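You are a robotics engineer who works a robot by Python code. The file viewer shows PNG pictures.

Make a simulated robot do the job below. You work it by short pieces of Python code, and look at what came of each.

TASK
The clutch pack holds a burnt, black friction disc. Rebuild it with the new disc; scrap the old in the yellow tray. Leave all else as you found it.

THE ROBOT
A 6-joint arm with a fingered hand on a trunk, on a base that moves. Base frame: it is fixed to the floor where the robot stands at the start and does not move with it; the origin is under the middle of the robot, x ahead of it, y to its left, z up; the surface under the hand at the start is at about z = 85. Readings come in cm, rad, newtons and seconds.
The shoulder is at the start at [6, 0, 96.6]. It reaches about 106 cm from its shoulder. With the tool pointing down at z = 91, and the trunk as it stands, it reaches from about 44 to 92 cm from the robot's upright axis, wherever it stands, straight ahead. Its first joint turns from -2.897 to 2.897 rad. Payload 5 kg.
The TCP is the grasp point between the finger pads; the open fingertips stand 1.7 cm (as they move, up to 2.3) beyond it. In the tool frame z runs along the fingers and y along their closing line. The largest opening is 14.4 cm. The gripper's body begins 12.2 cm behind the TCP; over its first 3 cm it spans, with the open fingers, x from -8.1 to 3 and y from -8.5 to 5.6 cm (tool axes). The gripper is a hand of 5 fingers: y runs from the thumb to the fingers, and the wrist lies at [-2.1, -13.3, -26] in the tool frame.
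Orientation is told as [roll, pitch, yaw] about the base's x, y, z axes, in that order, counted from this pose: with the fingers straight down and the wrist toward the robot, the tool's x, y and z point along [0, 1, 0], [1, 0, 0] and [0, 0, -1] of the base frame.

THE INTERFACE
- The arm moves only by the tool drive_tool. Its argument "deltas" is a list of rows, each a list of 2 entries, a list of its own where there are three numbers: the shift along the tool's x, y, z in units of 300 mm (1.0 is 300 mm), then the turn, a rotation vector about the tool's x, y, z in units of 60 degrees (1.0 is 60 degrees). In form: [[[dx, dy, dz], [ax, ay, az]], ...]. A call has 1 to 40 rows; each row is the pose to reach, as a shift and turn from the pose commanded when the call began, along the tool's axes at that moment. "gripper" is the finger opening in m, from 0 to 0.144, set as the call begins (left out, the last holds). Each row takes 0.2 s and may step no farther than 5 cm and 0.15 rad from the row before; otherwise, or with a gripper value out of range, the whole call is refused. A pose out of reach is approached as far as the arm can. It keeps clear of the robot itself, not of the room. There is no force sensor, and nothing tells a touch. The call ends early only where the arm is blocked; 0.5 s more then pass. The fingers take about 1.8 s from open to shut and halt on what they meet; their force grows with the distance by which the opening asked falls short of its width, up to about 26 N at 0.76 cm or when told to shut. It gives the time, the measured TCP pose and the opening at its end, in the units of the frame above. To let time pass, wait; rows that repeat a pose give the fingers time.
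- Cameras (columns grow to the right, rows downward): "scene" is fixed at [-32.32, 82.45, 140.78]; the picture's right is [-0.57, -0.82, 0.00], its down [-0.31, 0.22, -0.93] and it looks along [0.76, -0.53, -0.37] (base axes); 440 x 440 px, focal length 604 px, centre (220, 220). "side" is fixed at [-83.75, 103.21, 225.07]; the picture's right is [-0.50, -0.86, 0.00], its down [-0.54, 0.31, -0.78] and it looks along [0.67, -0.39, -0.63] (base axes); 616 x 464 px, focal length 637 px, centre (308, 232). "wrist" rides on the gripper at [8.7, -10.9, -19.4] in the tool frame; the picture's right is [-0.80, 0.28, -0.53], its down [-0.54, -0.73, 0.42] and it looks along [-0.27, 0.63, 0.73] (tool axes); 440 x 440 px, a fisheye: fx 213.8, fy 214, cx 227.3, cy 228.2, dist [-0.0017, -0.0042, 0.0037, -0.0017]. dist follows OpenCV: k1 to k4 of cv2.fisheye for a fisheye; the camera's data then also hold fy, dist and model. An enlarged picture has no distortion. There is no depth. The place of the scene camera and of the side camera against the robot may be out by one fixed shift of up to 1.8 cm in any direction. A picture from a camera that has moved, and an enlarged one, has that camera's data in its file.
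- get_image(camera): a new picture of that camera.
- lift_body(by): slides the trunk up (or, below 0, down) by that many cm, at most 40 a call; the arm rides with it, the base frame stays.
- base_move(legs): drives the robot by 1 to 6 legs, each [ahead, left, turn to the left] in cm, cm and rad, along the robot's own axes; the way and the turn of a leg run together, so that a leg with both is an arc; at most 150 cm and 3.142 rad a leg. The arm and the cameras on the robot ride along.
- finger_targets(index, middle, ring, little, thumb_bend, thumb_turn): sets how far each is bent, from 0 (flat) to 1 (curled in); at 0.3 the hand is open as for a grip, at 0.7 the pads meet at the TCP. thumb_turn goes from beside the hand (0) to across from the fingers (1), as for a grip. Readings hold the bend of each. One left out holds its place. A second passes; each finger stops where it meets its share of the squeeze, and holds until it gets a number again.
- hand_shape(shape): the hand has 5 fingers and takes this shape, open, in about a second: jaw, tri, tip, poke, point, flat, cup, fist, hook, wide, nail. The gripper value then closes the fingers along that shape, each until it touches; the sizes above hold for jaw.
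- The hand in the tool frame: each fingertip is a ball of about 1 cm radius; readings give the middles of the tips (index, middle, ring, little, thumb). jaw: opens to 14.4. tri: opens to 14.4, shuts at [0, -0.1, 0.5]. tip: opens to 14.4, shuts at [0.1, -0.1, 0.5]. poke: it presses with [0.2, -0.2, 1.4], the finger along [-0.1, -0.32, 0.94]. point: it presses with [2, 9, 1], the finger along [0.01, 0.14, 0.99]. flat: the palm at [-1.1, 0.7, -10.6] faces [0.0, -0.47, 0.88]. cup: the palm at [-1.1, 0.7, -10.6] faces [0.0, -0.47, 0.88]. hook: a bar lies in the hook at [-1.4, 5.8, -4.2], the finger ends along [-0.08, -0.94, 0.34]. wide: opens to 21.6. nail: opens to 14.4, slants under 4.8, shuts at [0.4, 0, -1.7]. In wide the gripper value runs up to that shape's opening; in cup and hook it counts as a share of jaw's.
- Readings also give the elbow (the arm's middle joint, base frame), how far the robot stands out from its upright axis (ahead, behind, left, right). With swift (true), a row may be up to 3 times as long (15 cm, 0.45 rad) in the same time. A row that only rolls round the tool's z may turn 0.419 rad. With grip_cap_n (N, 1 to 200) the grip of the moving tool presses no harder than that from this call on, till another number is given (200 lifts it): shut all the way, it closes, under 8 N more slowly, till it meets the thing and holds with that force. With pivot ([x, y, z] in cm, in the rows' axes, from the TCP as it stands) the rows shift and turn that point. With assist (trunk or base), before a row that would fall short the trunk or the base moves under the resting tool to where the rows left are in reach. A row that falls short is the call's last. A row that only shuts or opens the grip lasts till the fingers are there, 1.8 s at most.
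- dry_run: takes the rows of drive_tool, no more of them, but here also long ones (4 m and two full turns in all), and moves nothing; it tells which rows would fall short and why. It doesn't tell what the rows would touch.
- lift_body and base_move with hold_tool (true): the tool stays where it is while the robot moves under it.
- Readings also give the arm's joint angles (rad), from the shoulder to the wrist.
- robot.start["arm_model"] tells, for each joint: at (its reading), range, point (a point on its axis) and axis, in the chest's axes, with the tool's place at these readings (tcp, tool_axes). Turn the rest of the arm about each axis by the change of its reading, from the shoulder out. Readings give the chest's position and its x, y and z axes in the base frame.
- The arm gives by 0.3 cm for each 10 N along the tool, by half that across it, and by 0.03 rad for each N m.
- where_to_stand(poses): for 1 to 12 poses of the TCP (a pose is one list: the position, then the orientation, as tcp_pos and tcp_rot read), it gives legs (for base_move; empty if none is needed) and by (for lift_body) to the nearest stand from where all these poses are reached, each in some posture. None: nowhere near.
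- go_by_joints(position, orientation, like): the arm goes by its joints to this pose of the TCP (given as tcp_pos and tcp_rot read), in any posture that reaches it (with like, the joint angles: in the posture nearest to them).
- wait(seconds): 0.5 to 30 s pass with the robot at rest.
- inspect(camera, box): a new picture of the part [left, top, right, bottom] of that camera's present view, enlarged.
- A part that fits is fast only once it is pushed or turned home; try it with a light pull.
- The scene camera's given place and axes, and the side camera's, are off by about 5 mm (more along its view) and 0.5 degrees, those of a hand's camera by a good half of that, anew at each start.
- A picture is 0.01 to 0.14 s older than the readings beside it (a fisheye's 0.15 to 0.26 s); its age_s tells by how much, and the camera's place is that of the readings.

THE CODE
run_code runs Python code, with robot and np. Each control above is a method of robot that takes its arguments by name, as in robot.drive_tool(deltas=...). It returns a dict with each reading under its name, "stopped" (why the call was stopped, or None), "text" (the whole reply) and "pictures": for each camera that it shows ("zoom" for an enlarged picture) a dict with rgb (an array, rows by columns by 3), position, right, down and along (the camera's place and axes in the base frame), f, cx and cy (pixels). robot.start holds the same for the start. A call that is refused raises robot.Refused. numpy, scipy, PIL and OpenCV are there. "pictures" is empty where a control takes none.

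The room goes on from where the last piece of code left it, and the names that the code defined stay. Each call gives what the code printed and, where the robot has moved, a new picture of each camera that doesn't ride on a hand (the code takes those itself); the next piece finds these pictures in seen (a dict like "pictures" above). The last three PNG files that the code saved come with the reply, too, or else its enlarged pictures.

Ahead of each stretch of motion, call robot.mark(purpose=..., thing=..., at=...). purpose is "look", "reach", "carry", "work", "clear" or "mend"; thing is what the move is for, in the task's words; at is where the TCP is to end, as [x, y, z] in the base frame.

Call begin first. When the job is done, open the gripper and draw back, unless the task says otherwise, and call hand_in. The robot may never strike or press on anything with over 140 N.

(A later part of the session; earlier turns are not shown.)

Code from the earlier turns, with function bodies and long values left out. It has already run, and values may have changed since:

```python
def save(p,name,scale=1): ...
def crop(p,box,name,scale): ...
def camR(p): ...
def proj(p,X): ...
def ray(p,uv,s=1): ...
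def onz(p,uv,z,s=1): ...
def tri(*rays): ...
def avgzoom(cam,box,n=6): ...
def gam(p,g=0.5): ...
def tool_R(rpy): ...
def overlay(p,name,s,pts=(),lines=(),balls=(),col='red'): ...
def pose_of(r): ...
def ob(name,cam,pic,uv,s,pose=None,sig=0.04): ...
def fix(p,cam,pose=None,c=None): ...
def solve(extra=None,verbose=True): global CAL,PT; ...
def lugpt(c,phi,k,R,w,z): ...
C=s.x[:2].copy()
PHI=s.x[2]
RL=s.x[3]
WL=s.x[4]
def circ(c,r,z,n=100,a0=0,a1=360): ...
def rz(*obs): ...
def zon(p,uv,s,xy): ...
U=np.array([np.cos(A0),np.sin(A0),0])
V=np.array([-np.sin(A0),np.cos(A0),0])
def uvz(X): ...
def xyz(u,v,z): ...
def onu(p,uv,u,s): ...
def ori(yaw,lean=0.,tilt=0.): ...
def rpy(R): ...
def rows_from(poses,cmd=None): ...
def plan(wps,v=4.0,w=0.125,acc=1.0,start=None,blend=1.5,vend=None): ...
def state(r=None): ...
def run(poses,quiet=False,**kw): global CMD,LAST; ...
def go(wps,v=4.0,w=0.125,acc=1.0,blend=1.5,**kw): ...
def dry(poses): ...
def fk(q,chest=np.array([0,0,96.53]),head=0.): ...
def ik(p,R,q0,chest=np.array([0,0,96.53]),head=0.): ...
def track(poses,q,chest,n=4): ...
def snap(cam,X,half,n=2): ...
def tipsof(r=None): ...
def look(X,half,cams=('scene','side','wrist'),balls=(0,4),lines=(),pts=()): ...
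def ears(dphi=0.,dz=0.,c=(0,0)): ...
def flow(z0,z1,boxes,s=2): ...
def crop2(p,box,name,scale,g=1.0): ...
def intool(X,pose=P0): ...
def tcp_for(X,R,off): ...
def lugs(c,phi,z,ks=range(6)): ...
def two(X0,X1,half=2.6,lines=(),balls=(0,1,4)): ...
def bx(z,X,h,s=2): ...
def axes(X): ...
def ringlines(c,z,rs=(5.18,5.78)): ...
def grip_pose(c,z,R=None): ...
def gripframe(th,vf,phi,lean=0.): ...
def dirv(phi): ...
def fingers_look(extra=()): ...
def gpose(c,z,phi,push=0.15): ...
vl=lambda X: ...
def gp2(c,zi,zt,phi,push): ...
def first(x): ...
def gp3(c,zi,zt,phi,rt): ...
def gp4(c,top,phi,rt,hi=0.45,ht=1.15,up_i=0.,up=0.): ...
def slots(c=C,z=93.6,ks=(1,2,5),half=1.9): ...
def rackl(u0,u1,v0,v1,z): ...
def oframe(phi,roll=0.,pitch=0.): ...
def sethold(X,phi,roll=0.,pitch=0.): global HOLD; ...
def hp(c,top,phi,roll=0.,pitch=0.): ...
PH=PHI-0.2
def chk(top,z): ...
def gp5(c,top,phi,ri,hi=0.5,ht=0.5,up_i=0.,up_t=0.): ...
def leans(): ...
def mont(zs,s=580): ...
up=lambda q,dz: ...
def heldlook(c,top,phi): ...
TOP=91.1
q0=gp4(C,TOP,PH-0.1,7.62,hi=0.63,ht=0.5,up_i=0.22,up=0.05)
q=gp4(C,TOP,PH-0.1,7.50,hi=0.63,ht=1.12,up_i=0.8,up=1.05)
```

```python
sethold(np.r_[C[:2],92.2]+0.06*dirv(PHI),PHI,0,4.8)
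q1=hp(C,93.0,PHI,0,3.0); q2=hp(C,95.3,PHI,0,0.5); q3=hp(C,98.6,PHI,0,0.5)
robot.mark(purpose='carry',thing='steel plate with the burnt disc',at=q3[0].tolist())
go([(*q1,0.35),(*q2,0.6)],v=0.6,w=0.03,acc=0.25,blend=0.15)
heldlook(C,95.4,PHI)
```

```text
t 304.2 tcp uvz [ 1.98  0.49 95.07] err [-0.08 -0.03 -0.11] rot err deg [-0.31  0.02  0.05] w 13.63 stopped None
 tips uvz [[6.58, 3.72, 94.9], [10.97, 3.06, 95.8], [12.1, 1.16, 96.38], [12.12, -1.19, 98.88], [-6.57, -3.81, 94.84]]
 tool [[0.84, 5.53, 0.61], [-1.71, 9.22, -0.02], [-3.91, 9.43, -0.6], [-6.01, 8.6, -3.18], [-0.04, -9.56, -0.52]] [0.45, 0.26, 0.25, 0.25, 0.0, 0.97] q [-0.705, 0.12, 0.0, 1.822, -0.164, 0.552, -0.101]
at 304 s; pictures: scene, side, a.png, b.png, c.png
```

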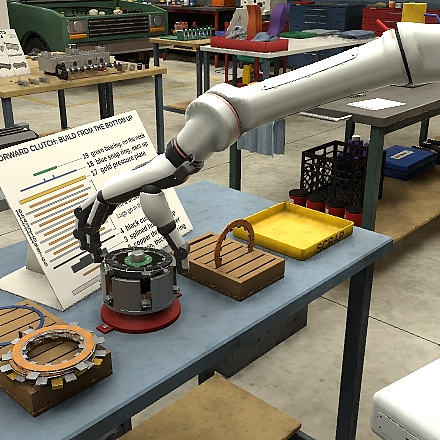

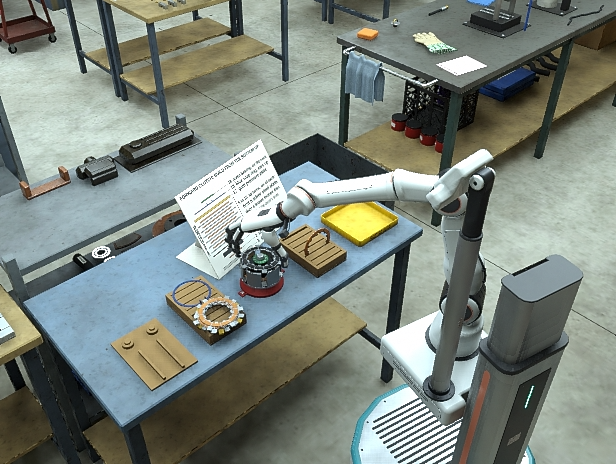

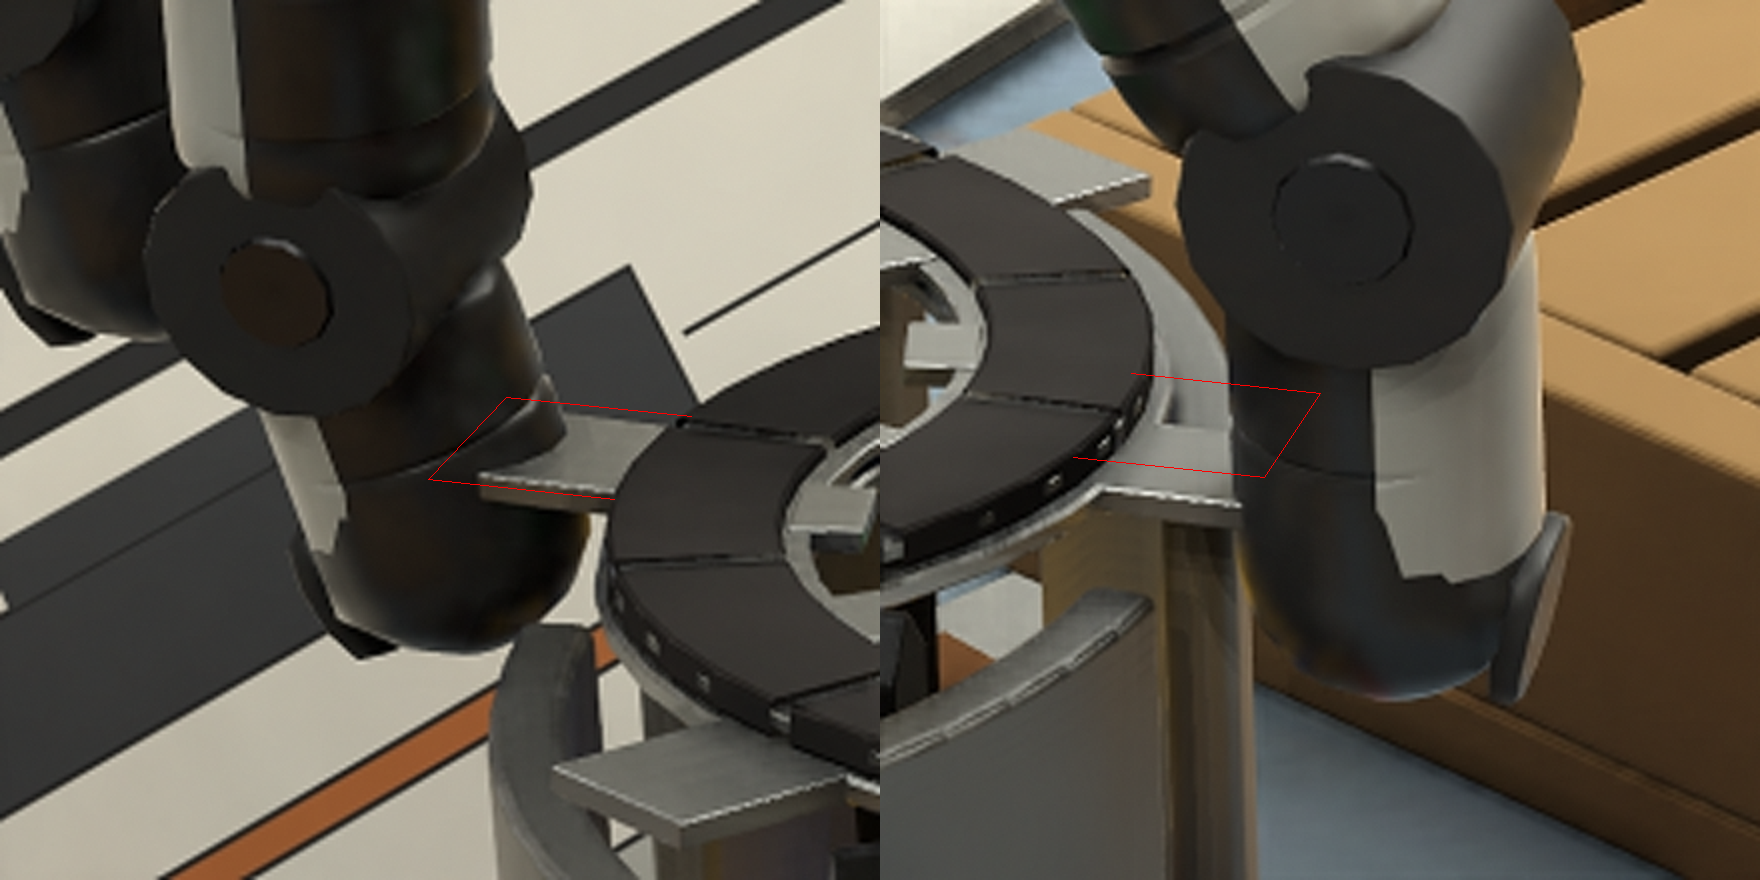

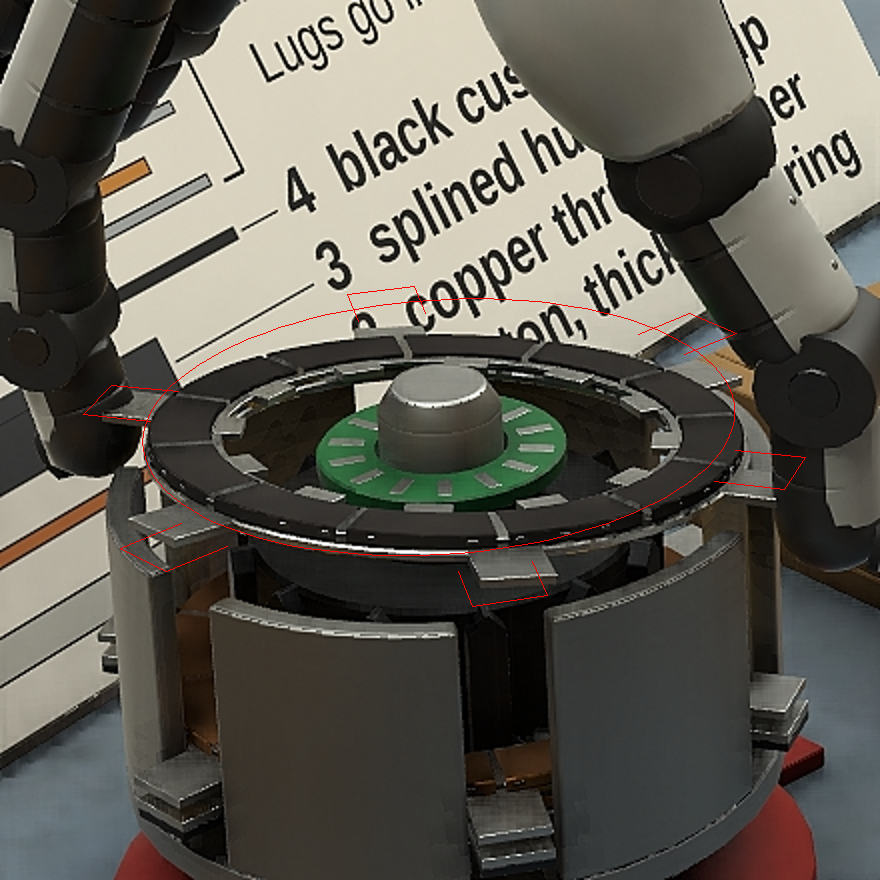

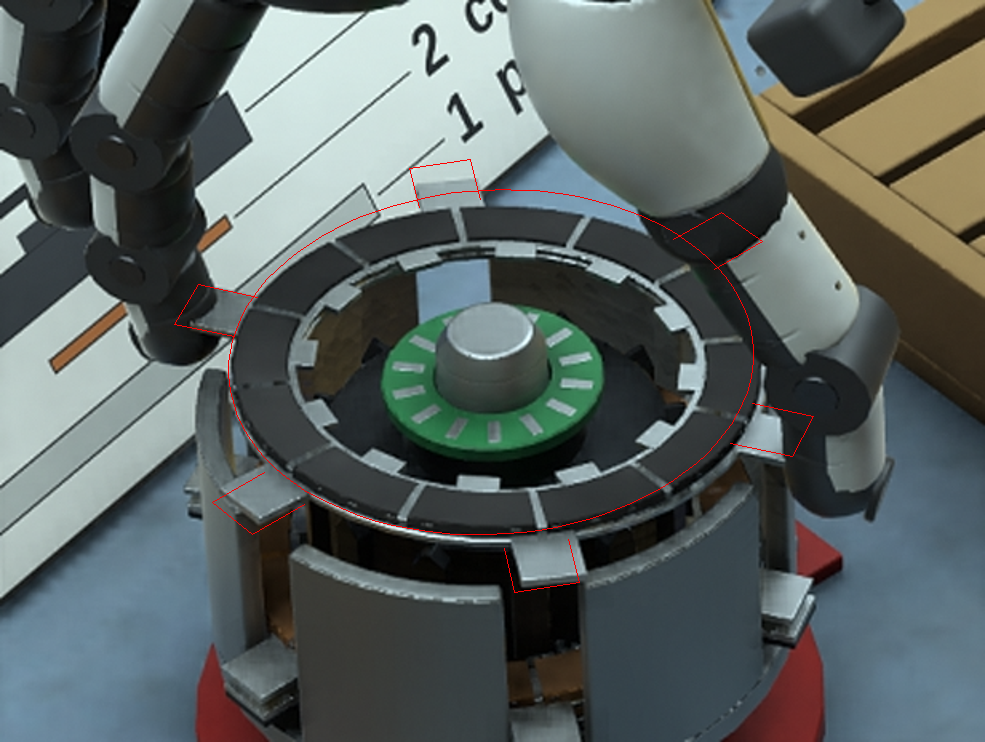

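```python
import inspect as _ins
state()
print(C,PHI,U,V)
heldlook(C,95.25,PHI)
```

```text
t 304.2 tcp uvz [ 1.98  0.49 95.07] err [-0.08 -0.03 -0.11] rot err deg [-0.31  0.02  0.05] w 13.63 stopped None
 tips uvz [[6.58, 3.72, 94.9], [10.97, 3.06, 95.8], [12.1, 1.16, 96.38], [12.12, -1.19, 98.88], [-6.57, -3.81, 94.84]]
 tool [[0.84, 5.53, 0.61], [-1.71, 9.22, -0.02], [-3.91, 9.43, -0.6], [-6.01, 8.6, -3.18], [-0.04, -9.56, -0.52]] [0.45, 0.26, 0.25, 0.25, 0.0, 0.97] q [-0.705, 0.12, 0.0, 1.822, -0.164, 0.552, -0.101]
[51.22 41.68] 42.73297087381035 [0.98 0.22 0.  ] [-0.22  0.98  0.  ]
at 304 s; pictures: a.png, b.png, c.png
```

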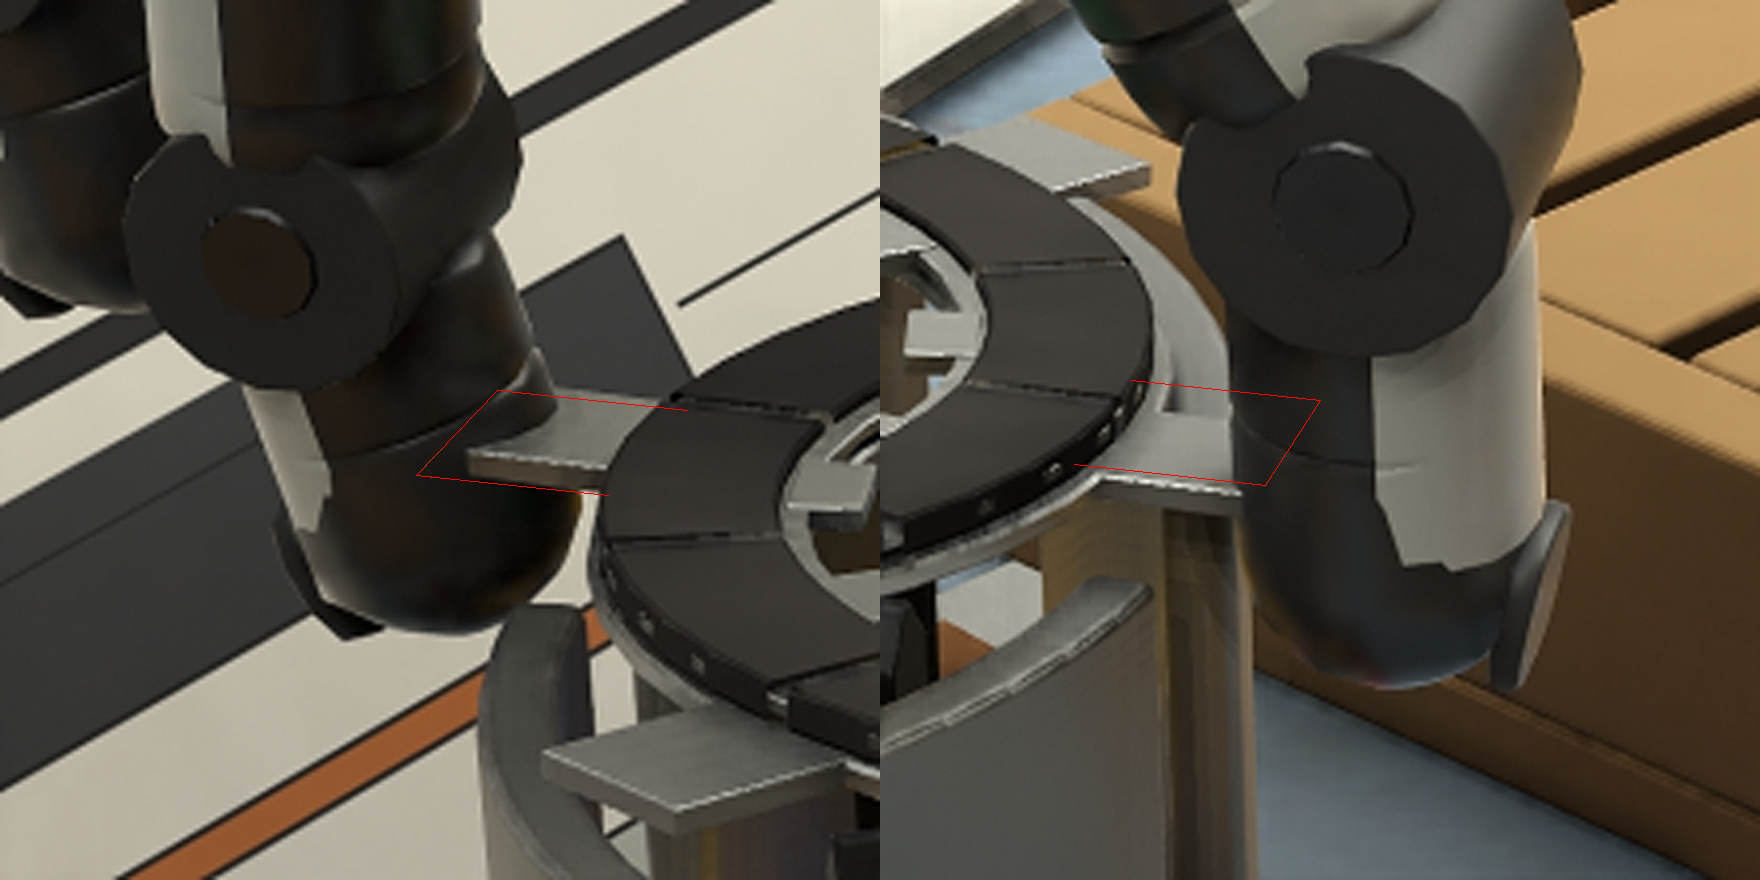

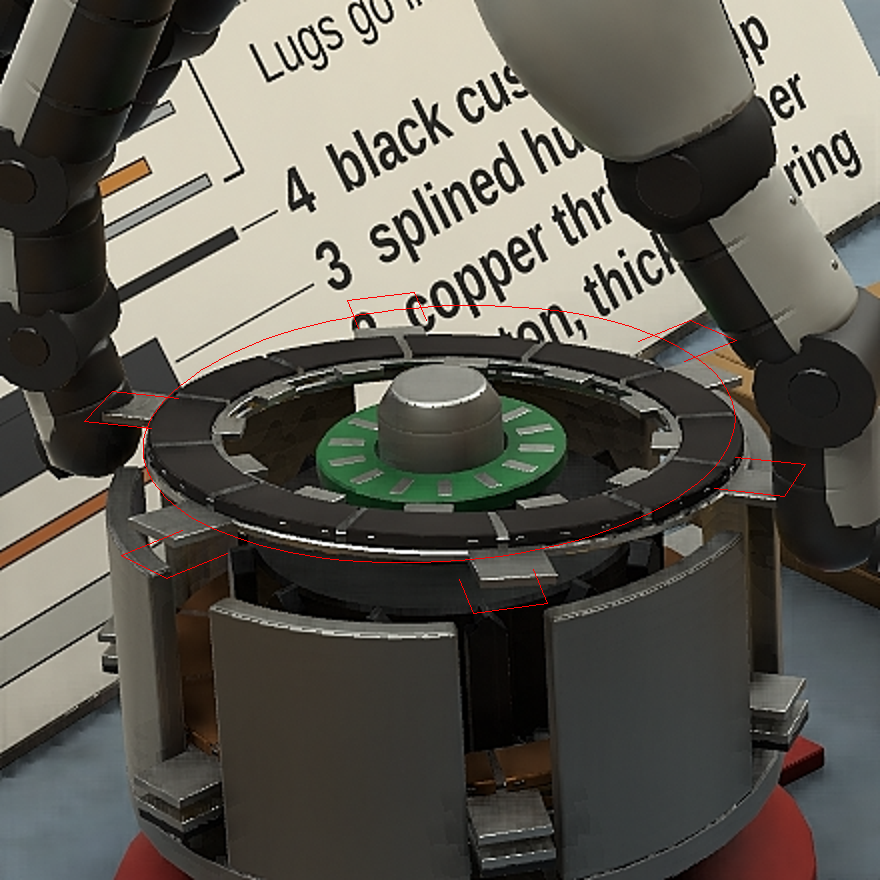

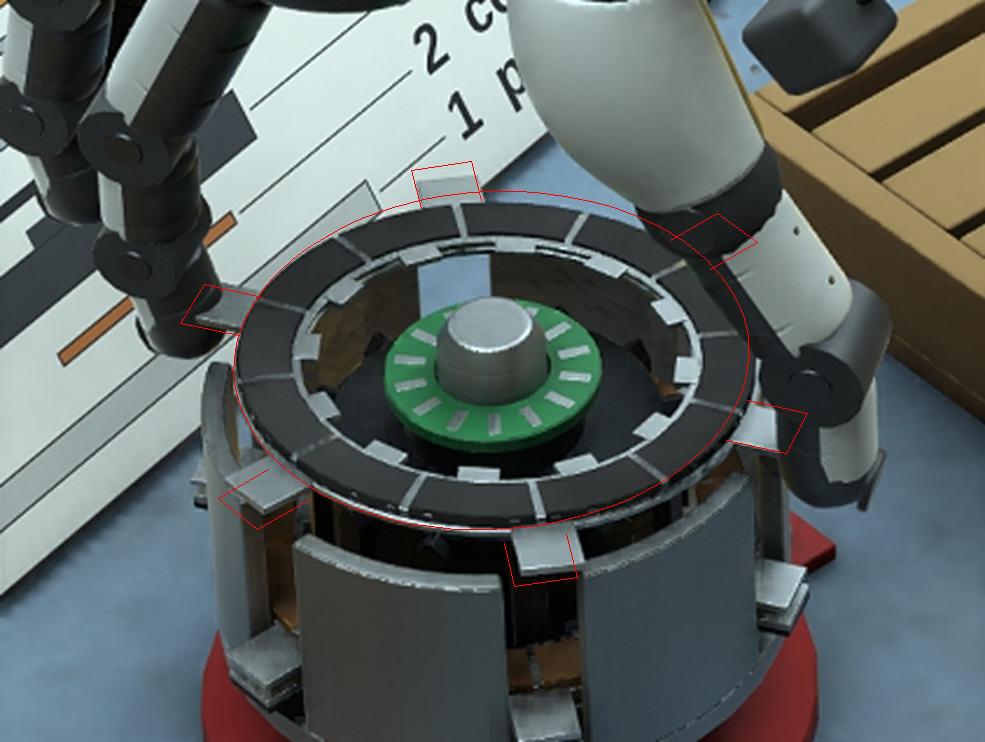

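```python
from scipy.optimize import least_squares
def ppt(X,Rm,k,r,w,dz=0.):
    a=np.radians(60*k); return X+Rm@np.array([r*np.cos(a)-w*np.sin(a),r*np.sin(a)+w*np.cos(a),dz])
def plines(X,Rm,disc=True):
    L=[np.array([ppt(X,Rm,k,5.7,-WL/2),ppt(X,Rm,k,RL,-WL/2),ppt(X,Rm,k,RL,WL/2),ppt(X,Rm,k,5.7,WL/2)]) for k in range(6)]
    if disc: L.append(X+circ([0,0],5.65,0.33)@Rm.T)
    return L
def fitplate(obs,x0):
    def res(x):
        Rm=oframe(*x[3:]); return np.concatenate([proj(p,ppt(x[:3],Rm,k,RL,sg*WL/2))[0]*s-np.array(uv) for p,s,k,sg,uv in obs])
    r=least_squares(res,x0); print('fit uvz',uvz(r.x[:3]),'phi,roll,pitch',r.x[3:],'res',np.round(r.fun,1)); return r.x
def platelook(X,Rm,disc=True,half=8.5):
    global ZS,ZD
    ZS=snap('scene',X,half); ZD=snap('side',X,half-0.5); L=plines(X,Rm,disc)
    overlay(ZS,'b.png',2,lines=L); overlay(ZD,'c.png',1.6,lines=L)
Xc=np.r_[C[:2],95.25]
ZS=snap('scene',Xc,8.5); ZD=snap('side',Xc,8.0)
obs=[(ZS,2,2,-1,(478,580)),(ZS,2,2,1,(556,574)),(ZS,2,1,-1,(130,521)),(ZS,2,1,1,(172,536)),(ZS,2,0,1,(104,412)),(ZS,2,5,1,(355,329)),(ZS,2,5,-1,(420,326)),(ZS,2,4,-1,(741,379)),
     (ZD,1.6,2,-1,(522,571)),(ZD,1.6,2,1,(583,566)),(ZD,1.6,1,-1,(227,480)),(ZD,1.6,1,1,(265,508)),(ZD,1.6,5,1,(418,180)),(ZD,1.6,5,-1,(477,174)),(ZD,1.6,0,1,(196,317))]
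x=fitplate(obs,np.r_[Xc,PHI,5,1])
L=plines(x[:3],oframe(*x[3:])); overlay(ZS,'b.png',2,lines=L); overlay(ZD,'c.png',1.6,lines=L)
sethold(x[:3],*x[3:])
PT=12.6
CT=xyz(0,-48,0)
wps=[hp(C,99.4,PHI,0,0),hp(xyz(0,-30,0),99.4,PT+8,0,0),hp(CT,92.5,PT,0,0),hp(CT,90.3,PT,-22,0)]
dry(wps)
zt=snap('scene',xyz(0,-40,88),20); overlay(zt,'a.png',2,lines=rackl(-9.5,10,-35,-54.6,88.1)+plines(np.r_[CT[:2],90.3],oframe(PT,-22,0)))
```

```text
fit uvz [-0.11 -0.12 95.21] phi,roll,pitch [42.62  6.01  1.5 ] res [  3.6   4.6   0.6   5.6  -1.    0.2   2.7   6.5 -11.4  -1.4   1.9  -4.1   3.5  -4.5   3.7  -4.6   0.2  -5.    2.5  -5.5  -2.   -6.4  -0.7  -4.3   1.4   8.8
   2.3  10.2  -7.7  -1.9]
every row is in reach
fingertips at the last pose, as now bent (base frame): [[69.1, -3.8, 89.7], [72.9, -5.0, 91.7], [73.3, -6.7, 93.3], [72.5, -7.6, 96.4], [54.3, -6.9, 90.0]]
at 304 s; pictures: scene, side, b.png, c.png, a.png
```

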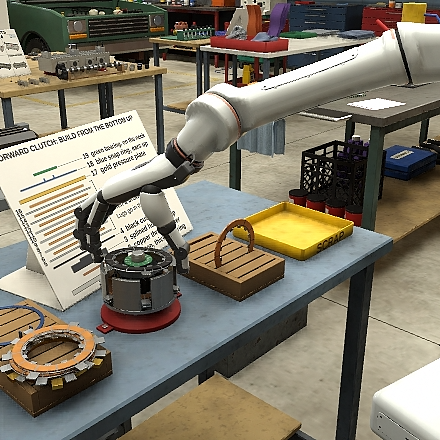

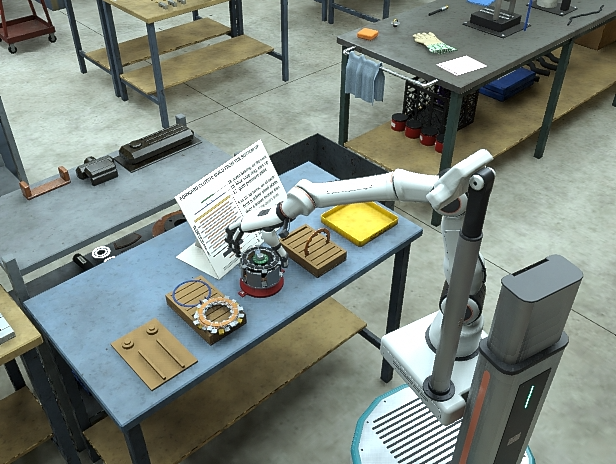

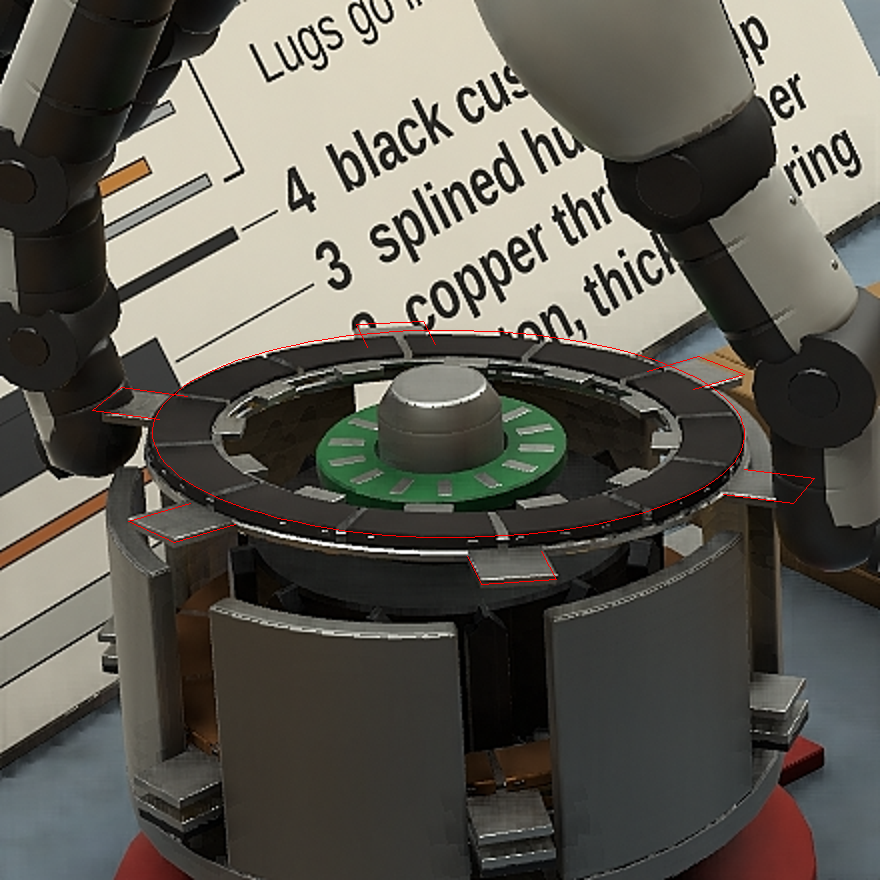

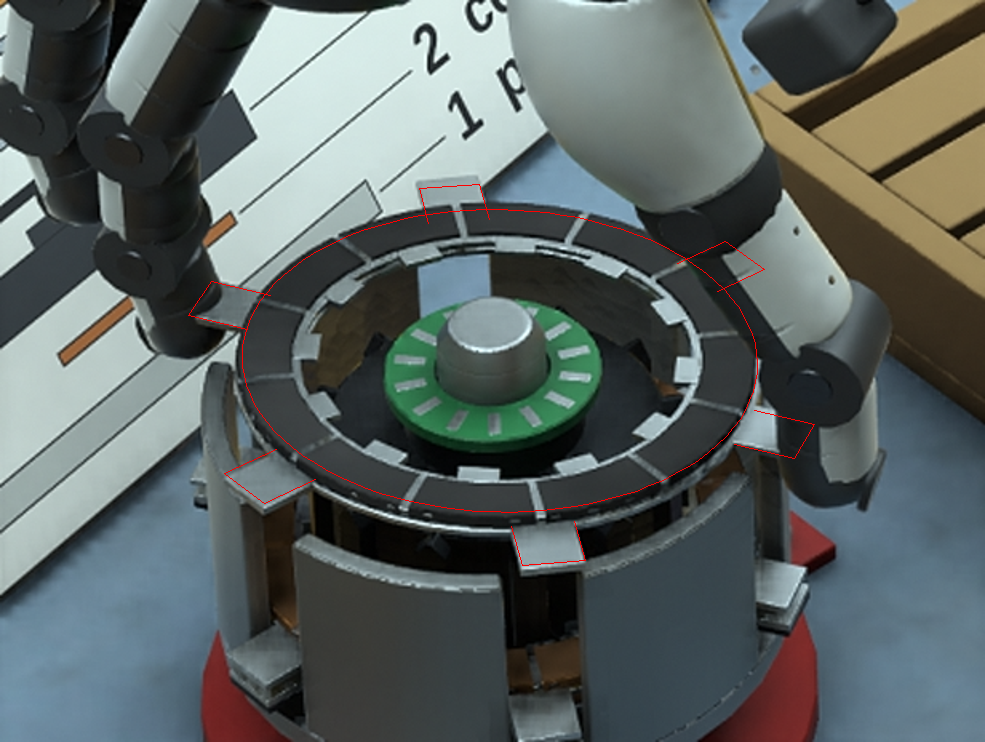

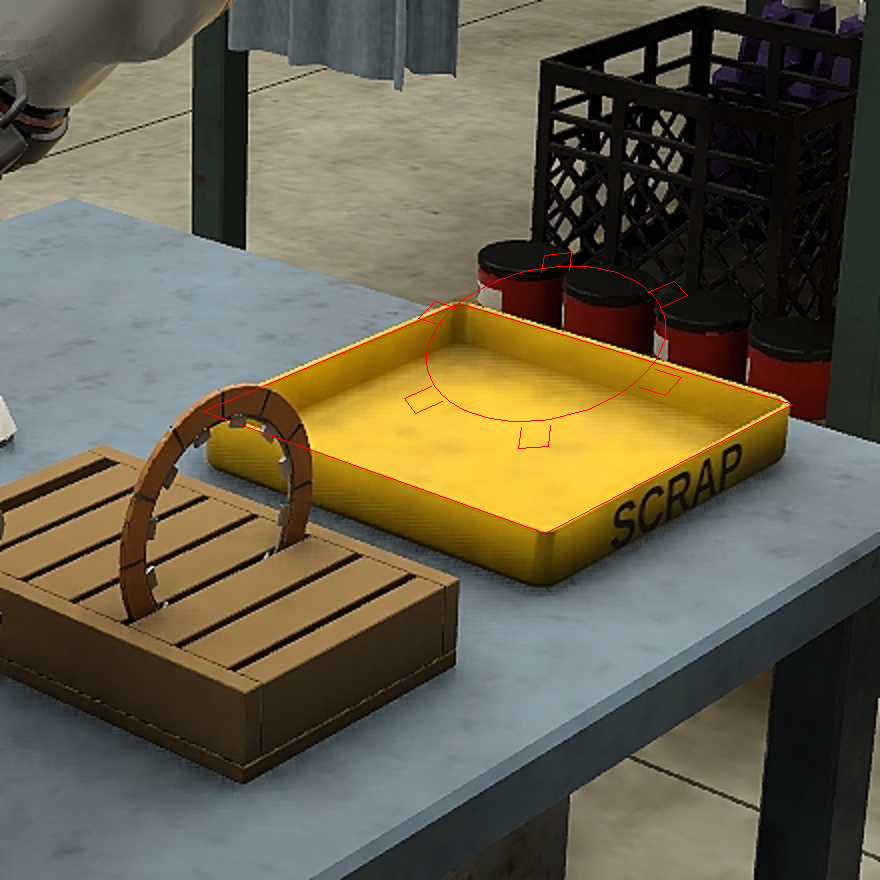

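```python
CT=xyz(0.2,-49.5,0)
wps=[hp(C,96.4,PHI,3,0.7)+(1.0,),hp(C,99.6,PHI,0,0)+(2.0,),hp(xyz(0,-8,0),100.2,PHI-5,0,0),hp(xyz(0,-34,0),100.0,PT+7,0,0),hp(CT,93.0,PT,0,0)]
robot.mark(purpose='carry',thing='burnt friction disc (on its steel plate)',at=list(map(float,wps[-1][0])))
go(wps,v=3.5,w=0.11,acc=0.7,blend=1.2)
platelook(np.r_[CT[:2],93.0],oframe(PT))
```

```text
t 309.6 tcp uvz [  2.11 -50.08  92.77] err [ 0.11  0.05 -0.03] rot err deg [ 0.05 -0.06  0.05] w 13.63 stopped None
 tips uvz [[7.7, -49.62, 92.37], [11.2, -52.28, 93.47], [11.24, -54.42, 94.29], [10.16, -56.17, 97.03], [-7.36, -49.41, 92.77]]
 tool [[0.84, 5.53, 0.61], [-1.71, 9.22, -0.02], [-3.91, 9.43, -0.6], [-6.01, 8.6, -3.18], [0.08, -9.48, -0.52]] [0.45, 0.26, 0.25, 0.25, 0.0, 0.97] q [0.192, 0.04, 0.0, 1.96, 0.19, 0.543, -0.77]
at 310 s; pictures: scene, side, b.png, c.png
```

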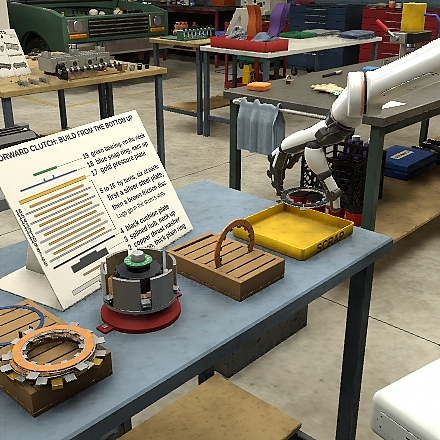

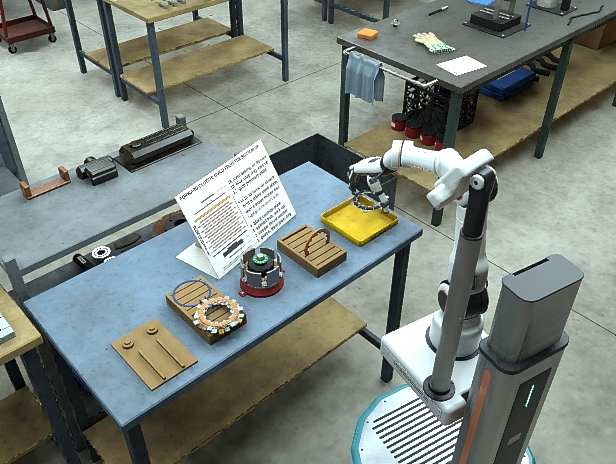

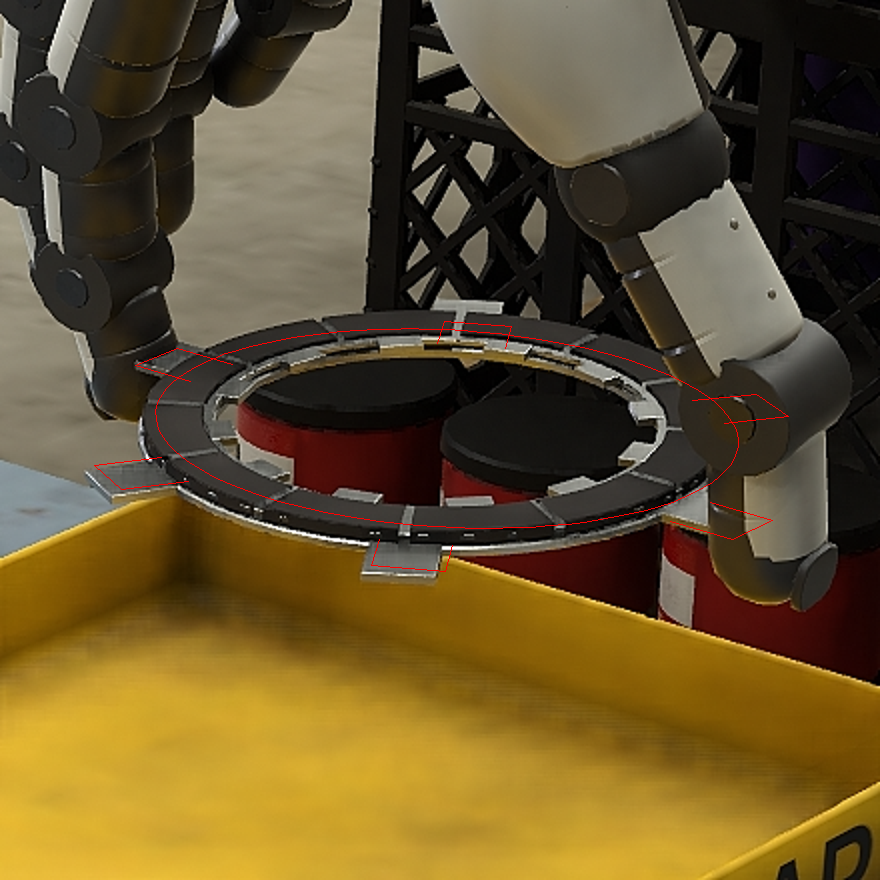

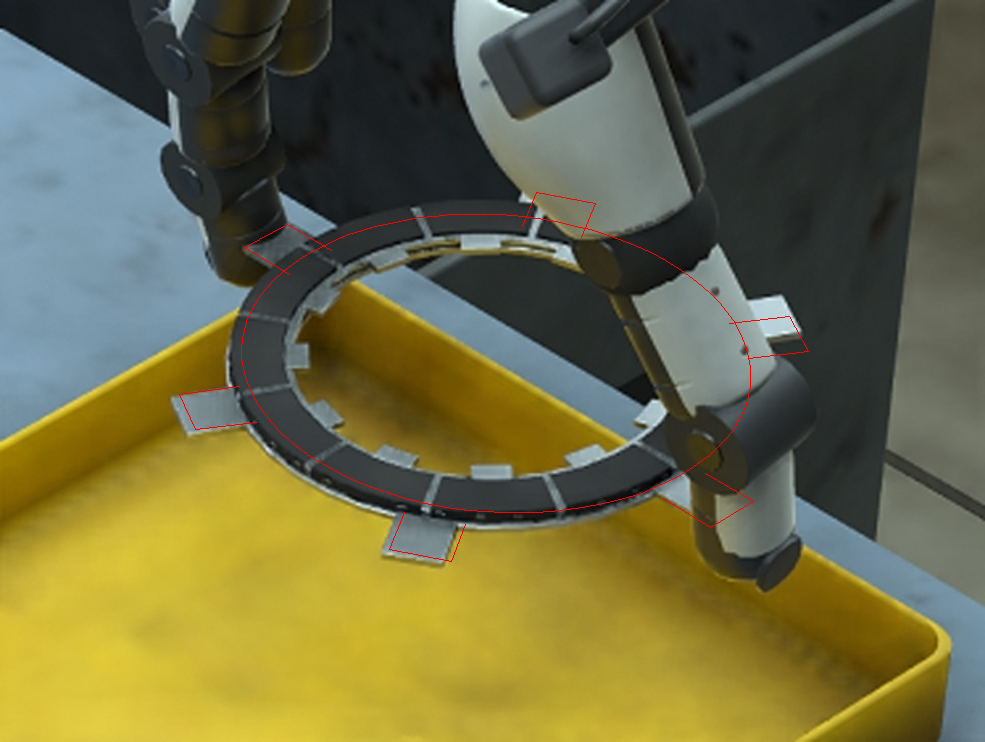

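```python
obs=[(ZS,2,1,-1,(87,474)),(ZS,2,1,1,(110,497)),(ZS,2,2,-1,(362,571)),(ZS,2,2,1,(436,573)),(ZS,2,5,1,(437,300)),(ZS,2,5,-1,(503,302)),(ZS,2,0,1,(136,361)),
     (ZD,1.6,1,-1,(172,399)),(ZD,1.6,1,1,(189,432)),(ZD,1.6,2,-1,(381,554)),(ZD,1.6,2,1,(442,563)),(ZD,1.6,4,1,(783,295)),(ZD,1.6,4,-1,(802,330)),(ZD,1.6,0,1,(243,249))]
x=fitplate(obs,np.r_[CT[:2],93,PT,-3,0])
HOLD_old=HOLD
sethold(np.r_[CT[:2],93.0],PT,x[4],0.)
wps=[hp(CT,91.0,PT,-9,0),hp(CT,90.1,PT,-24,0)]
robot.mark(purpose='work',thing='burnt friction disc: slide it off into the yellow tray',at=list(map(float,wps[-1][0])))
go(wps,v=2.0,w=0.07,acc=0.6,blend=0.6)
platelook(np.r_[CT[:2],90.1],oframe(PT,-24),disc=False,half=12)
```

```text
fit uvz [  0.3  -49.38  93.22] phi,roll,pitch [12.31 -3.14 -0.95] res [-0.8 -1.1  2.5  0.7 -0.1 -0.8 -0.4  0.7  2.3  0.2  3.6  0.8 -6.8  1.2  0.   0.4 -0.8  3.9  0.2 -1.5  0.6 -0.7  1.8 -0.2  1.7  0.5 -3.8 -4.3]
t 311.8 tcp uvz [  2.12 -49.99  90.12] err [ 0.11 -0.1  -0.07] rot err deg [-0.2   0.06  0.11] w 13.63 stopped None
 tips uvz [[7.72, -49.7, 89.6], [11.2, -51.81, 91.57], [11.25, -53.52, 93.09], [10.16, -54.2, 96.27], [-7.35, -49.36, 89.87]]
 tool [[0.84, 5.53, 0.61], [-1.71, 9.22, -0.02], [-3.91, 9.43, -0.6], [-6.01, 8.6, -3.18], [0.08, -9.48, -0.52]] [0.45, 0.26, 0.25, 0.25, 0.0, 0.97] q [-0.005, 0.023, 0.0, 2.11, -0.988, 0.354, 0.356]
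at 312 s; pictures: scene, side, b.png, c.png
```

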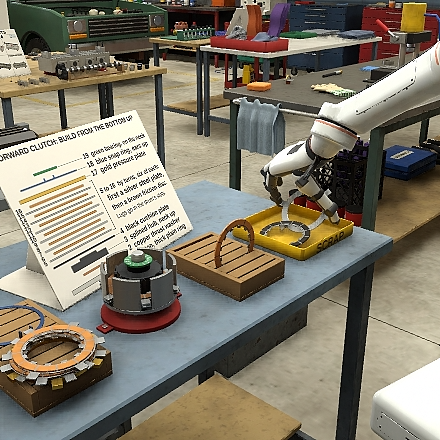

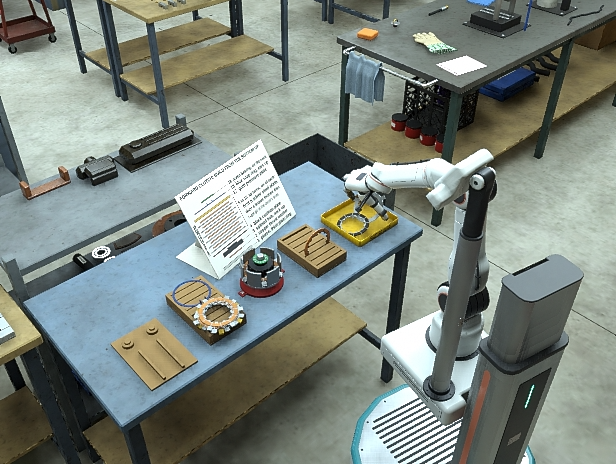

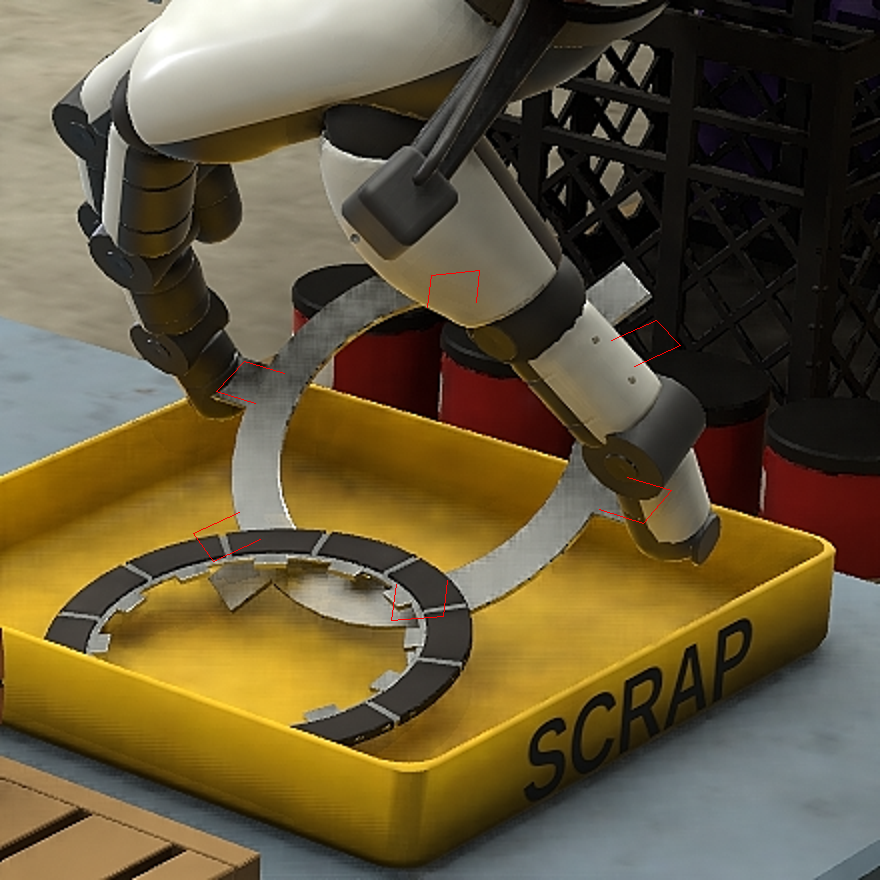

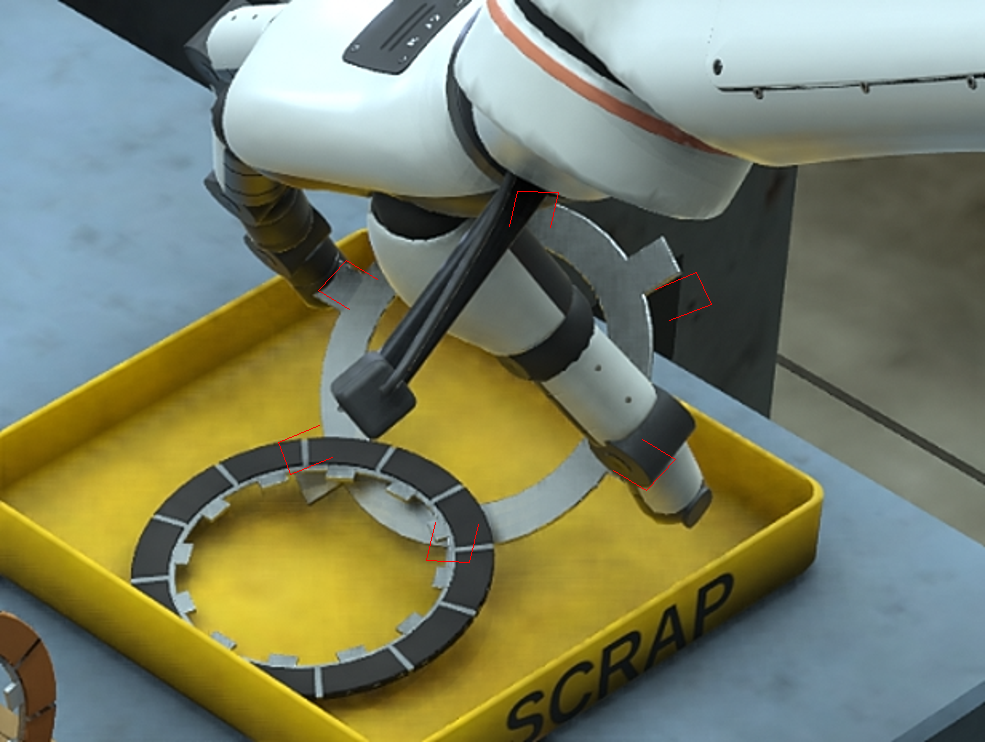

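```python
obs=[(ZS,2,1,-1,(209,580)),(ZS,2,1,1,(233,611)),(ZS,2,4,1,(624,262)),(ZS,2,4,-1,(651,297)),(ZS,2,0,1,(214,398)),
     (ZD,1.6,1,1,(307,504)),(ZD,1.6,4,1,(663,236)),(ZD,1.6,4,-1,(680,273)),(ZD,1.6,0,1,(318,291))]
x=fitplate(obs,np.r_[CT[:2],90,PT,-40,0])
Rm=oframe(*x[3:]); print([uvz(ppt(x[:3],Rm,k,RL,s*WL/2)) for k in (1,2) for s in (-1,1)])
for p,s,uv in [(ZD,1.6,(132,578)),(ZD,1.6,(494,548)),(ZD,1.6,(318,436)),(ZD,1.6,(318,697))]:
    print([uvz(onz(p,uv,z,s)) for z in (85.8,87.3)])
L=plines(x[:3],Rm,False); overlay(ZS,'b.png',2,lines=L); overlay(ZD,'c.png',1.6,lines=L)
w=robot.get_image(camera='wrist')['pictures']['wrist']; save(w,'a.png',2)
```

```text
fit uvz [  0.45 -49.37  90.1 ] phi,roll,pitch [ 10.83 -45.13  -0.89] res [ 0.4 -0.7 -1.9  0.9  0.6  1.6 -1.6 -2.4 -0.2 -0.4  2.6 -1.   1.3  1.7 -0.  -0.2 -0.9  1. ]
[array([  4.65, -45.41,  85.92]), array([  3.47, -44.89,  85.46]), array([ -2.43, -44.71,  85.55]), array([ -3.62, -45.15,  86.05])]
[array([  4.21, -37.66,  85.8 ]), array([  2.89, -36.29,  87.3 ])]
[array([ -2.35, -47.21,  85.8 ]), array([ -3.6 , -45.73,  87.3 ])]
[array([  5.46, -47.28,  85.8 ]), array([  4.13, -45.81,  87.3 ])]
[array([ -3.83, -37.76,  85.8 ]), array([ -5.06, -36.38,  87.3 ])]
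at 312 s; pictures: b.png, c.png, a.png
```

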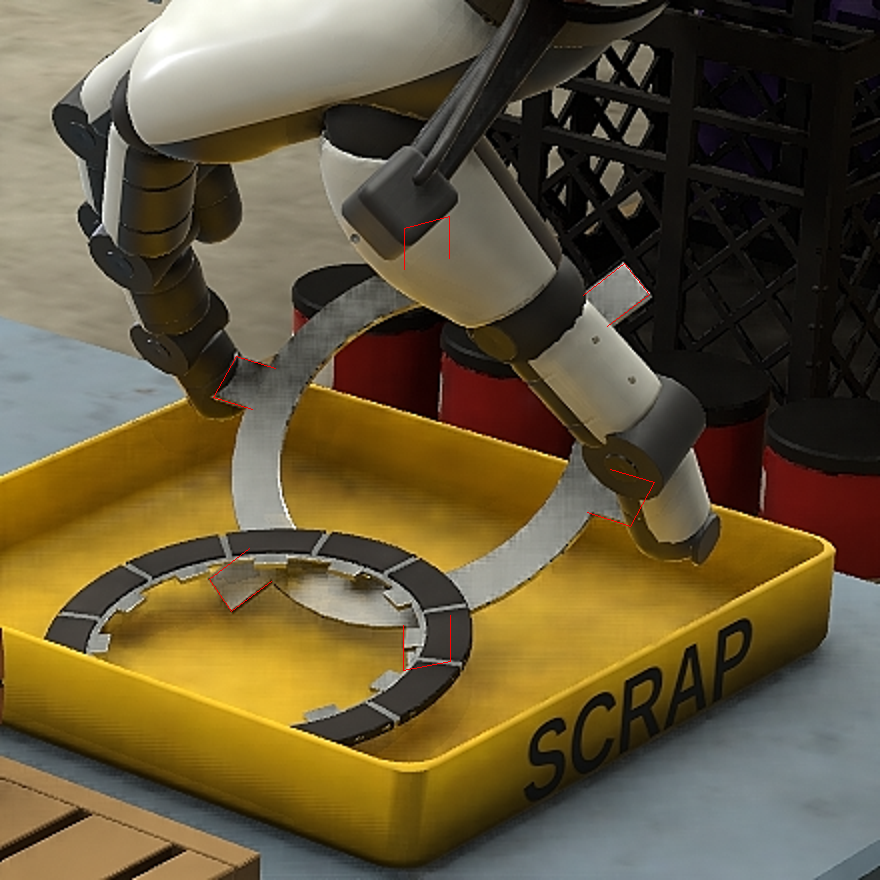

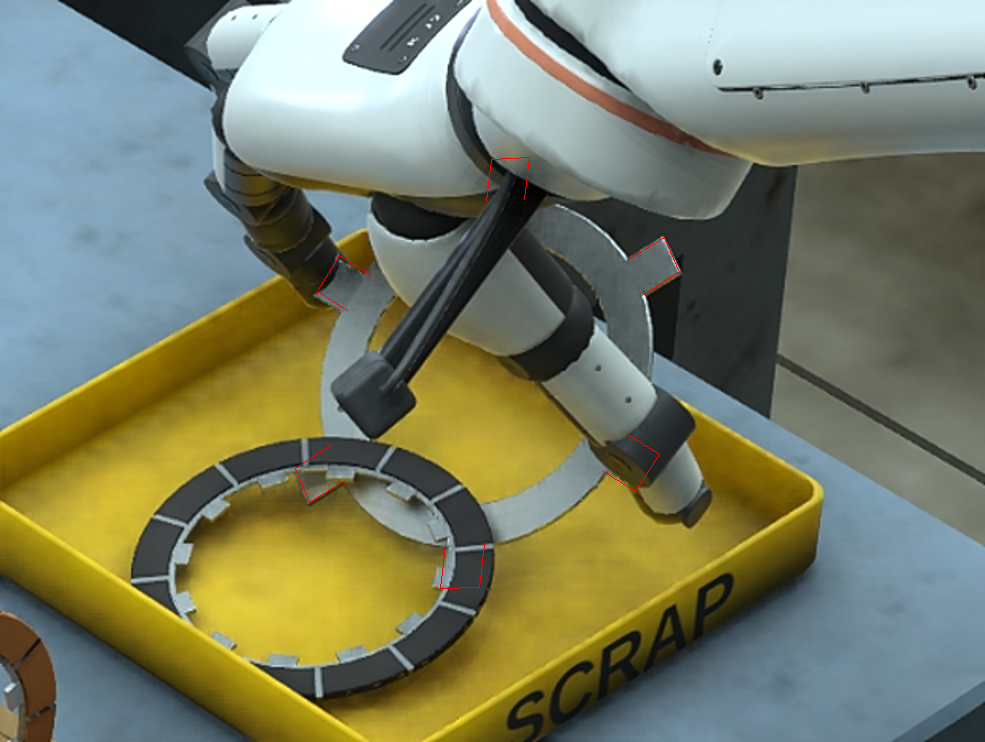

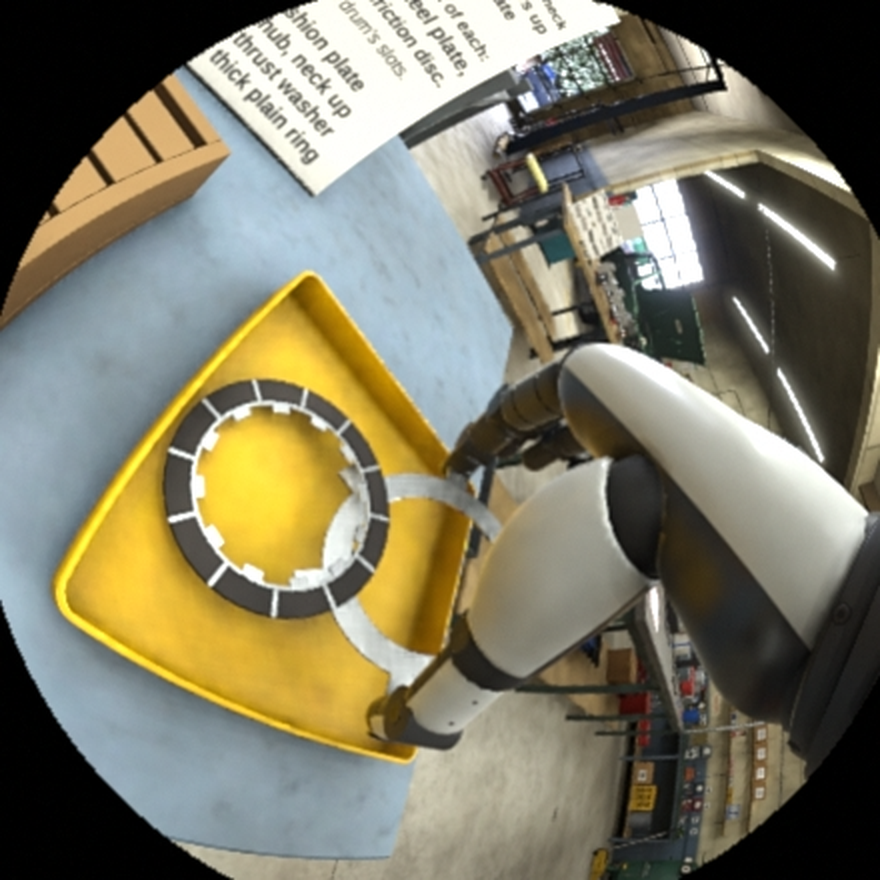

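```python
CT2=xyz(0.2,-53.0,0)
wps=[hp(CT2,89.7,PT,-42,0)+(1.2,),hp(CT2,91.2,PT,-38,0)+(1.5,),hp(xyz(0.2,-50,0),97.0,PT,0,0)]
P=plan(wps,v=2.5,w=0.1,acc=0.6,blend=0.3)
dry(P); print(len(P))
```

```text
every row is in reach
fingertips at the last pose, as now bent (base frame): [[69.6, -5.4, 96.4], [73.6, -7.3, 97.3], [74.2, -9.5, 98.0], [73.6, -11.6, 100.5], [54.9, -8.6, 96.7]]
18
at 312 s; pictures: scene, side
```

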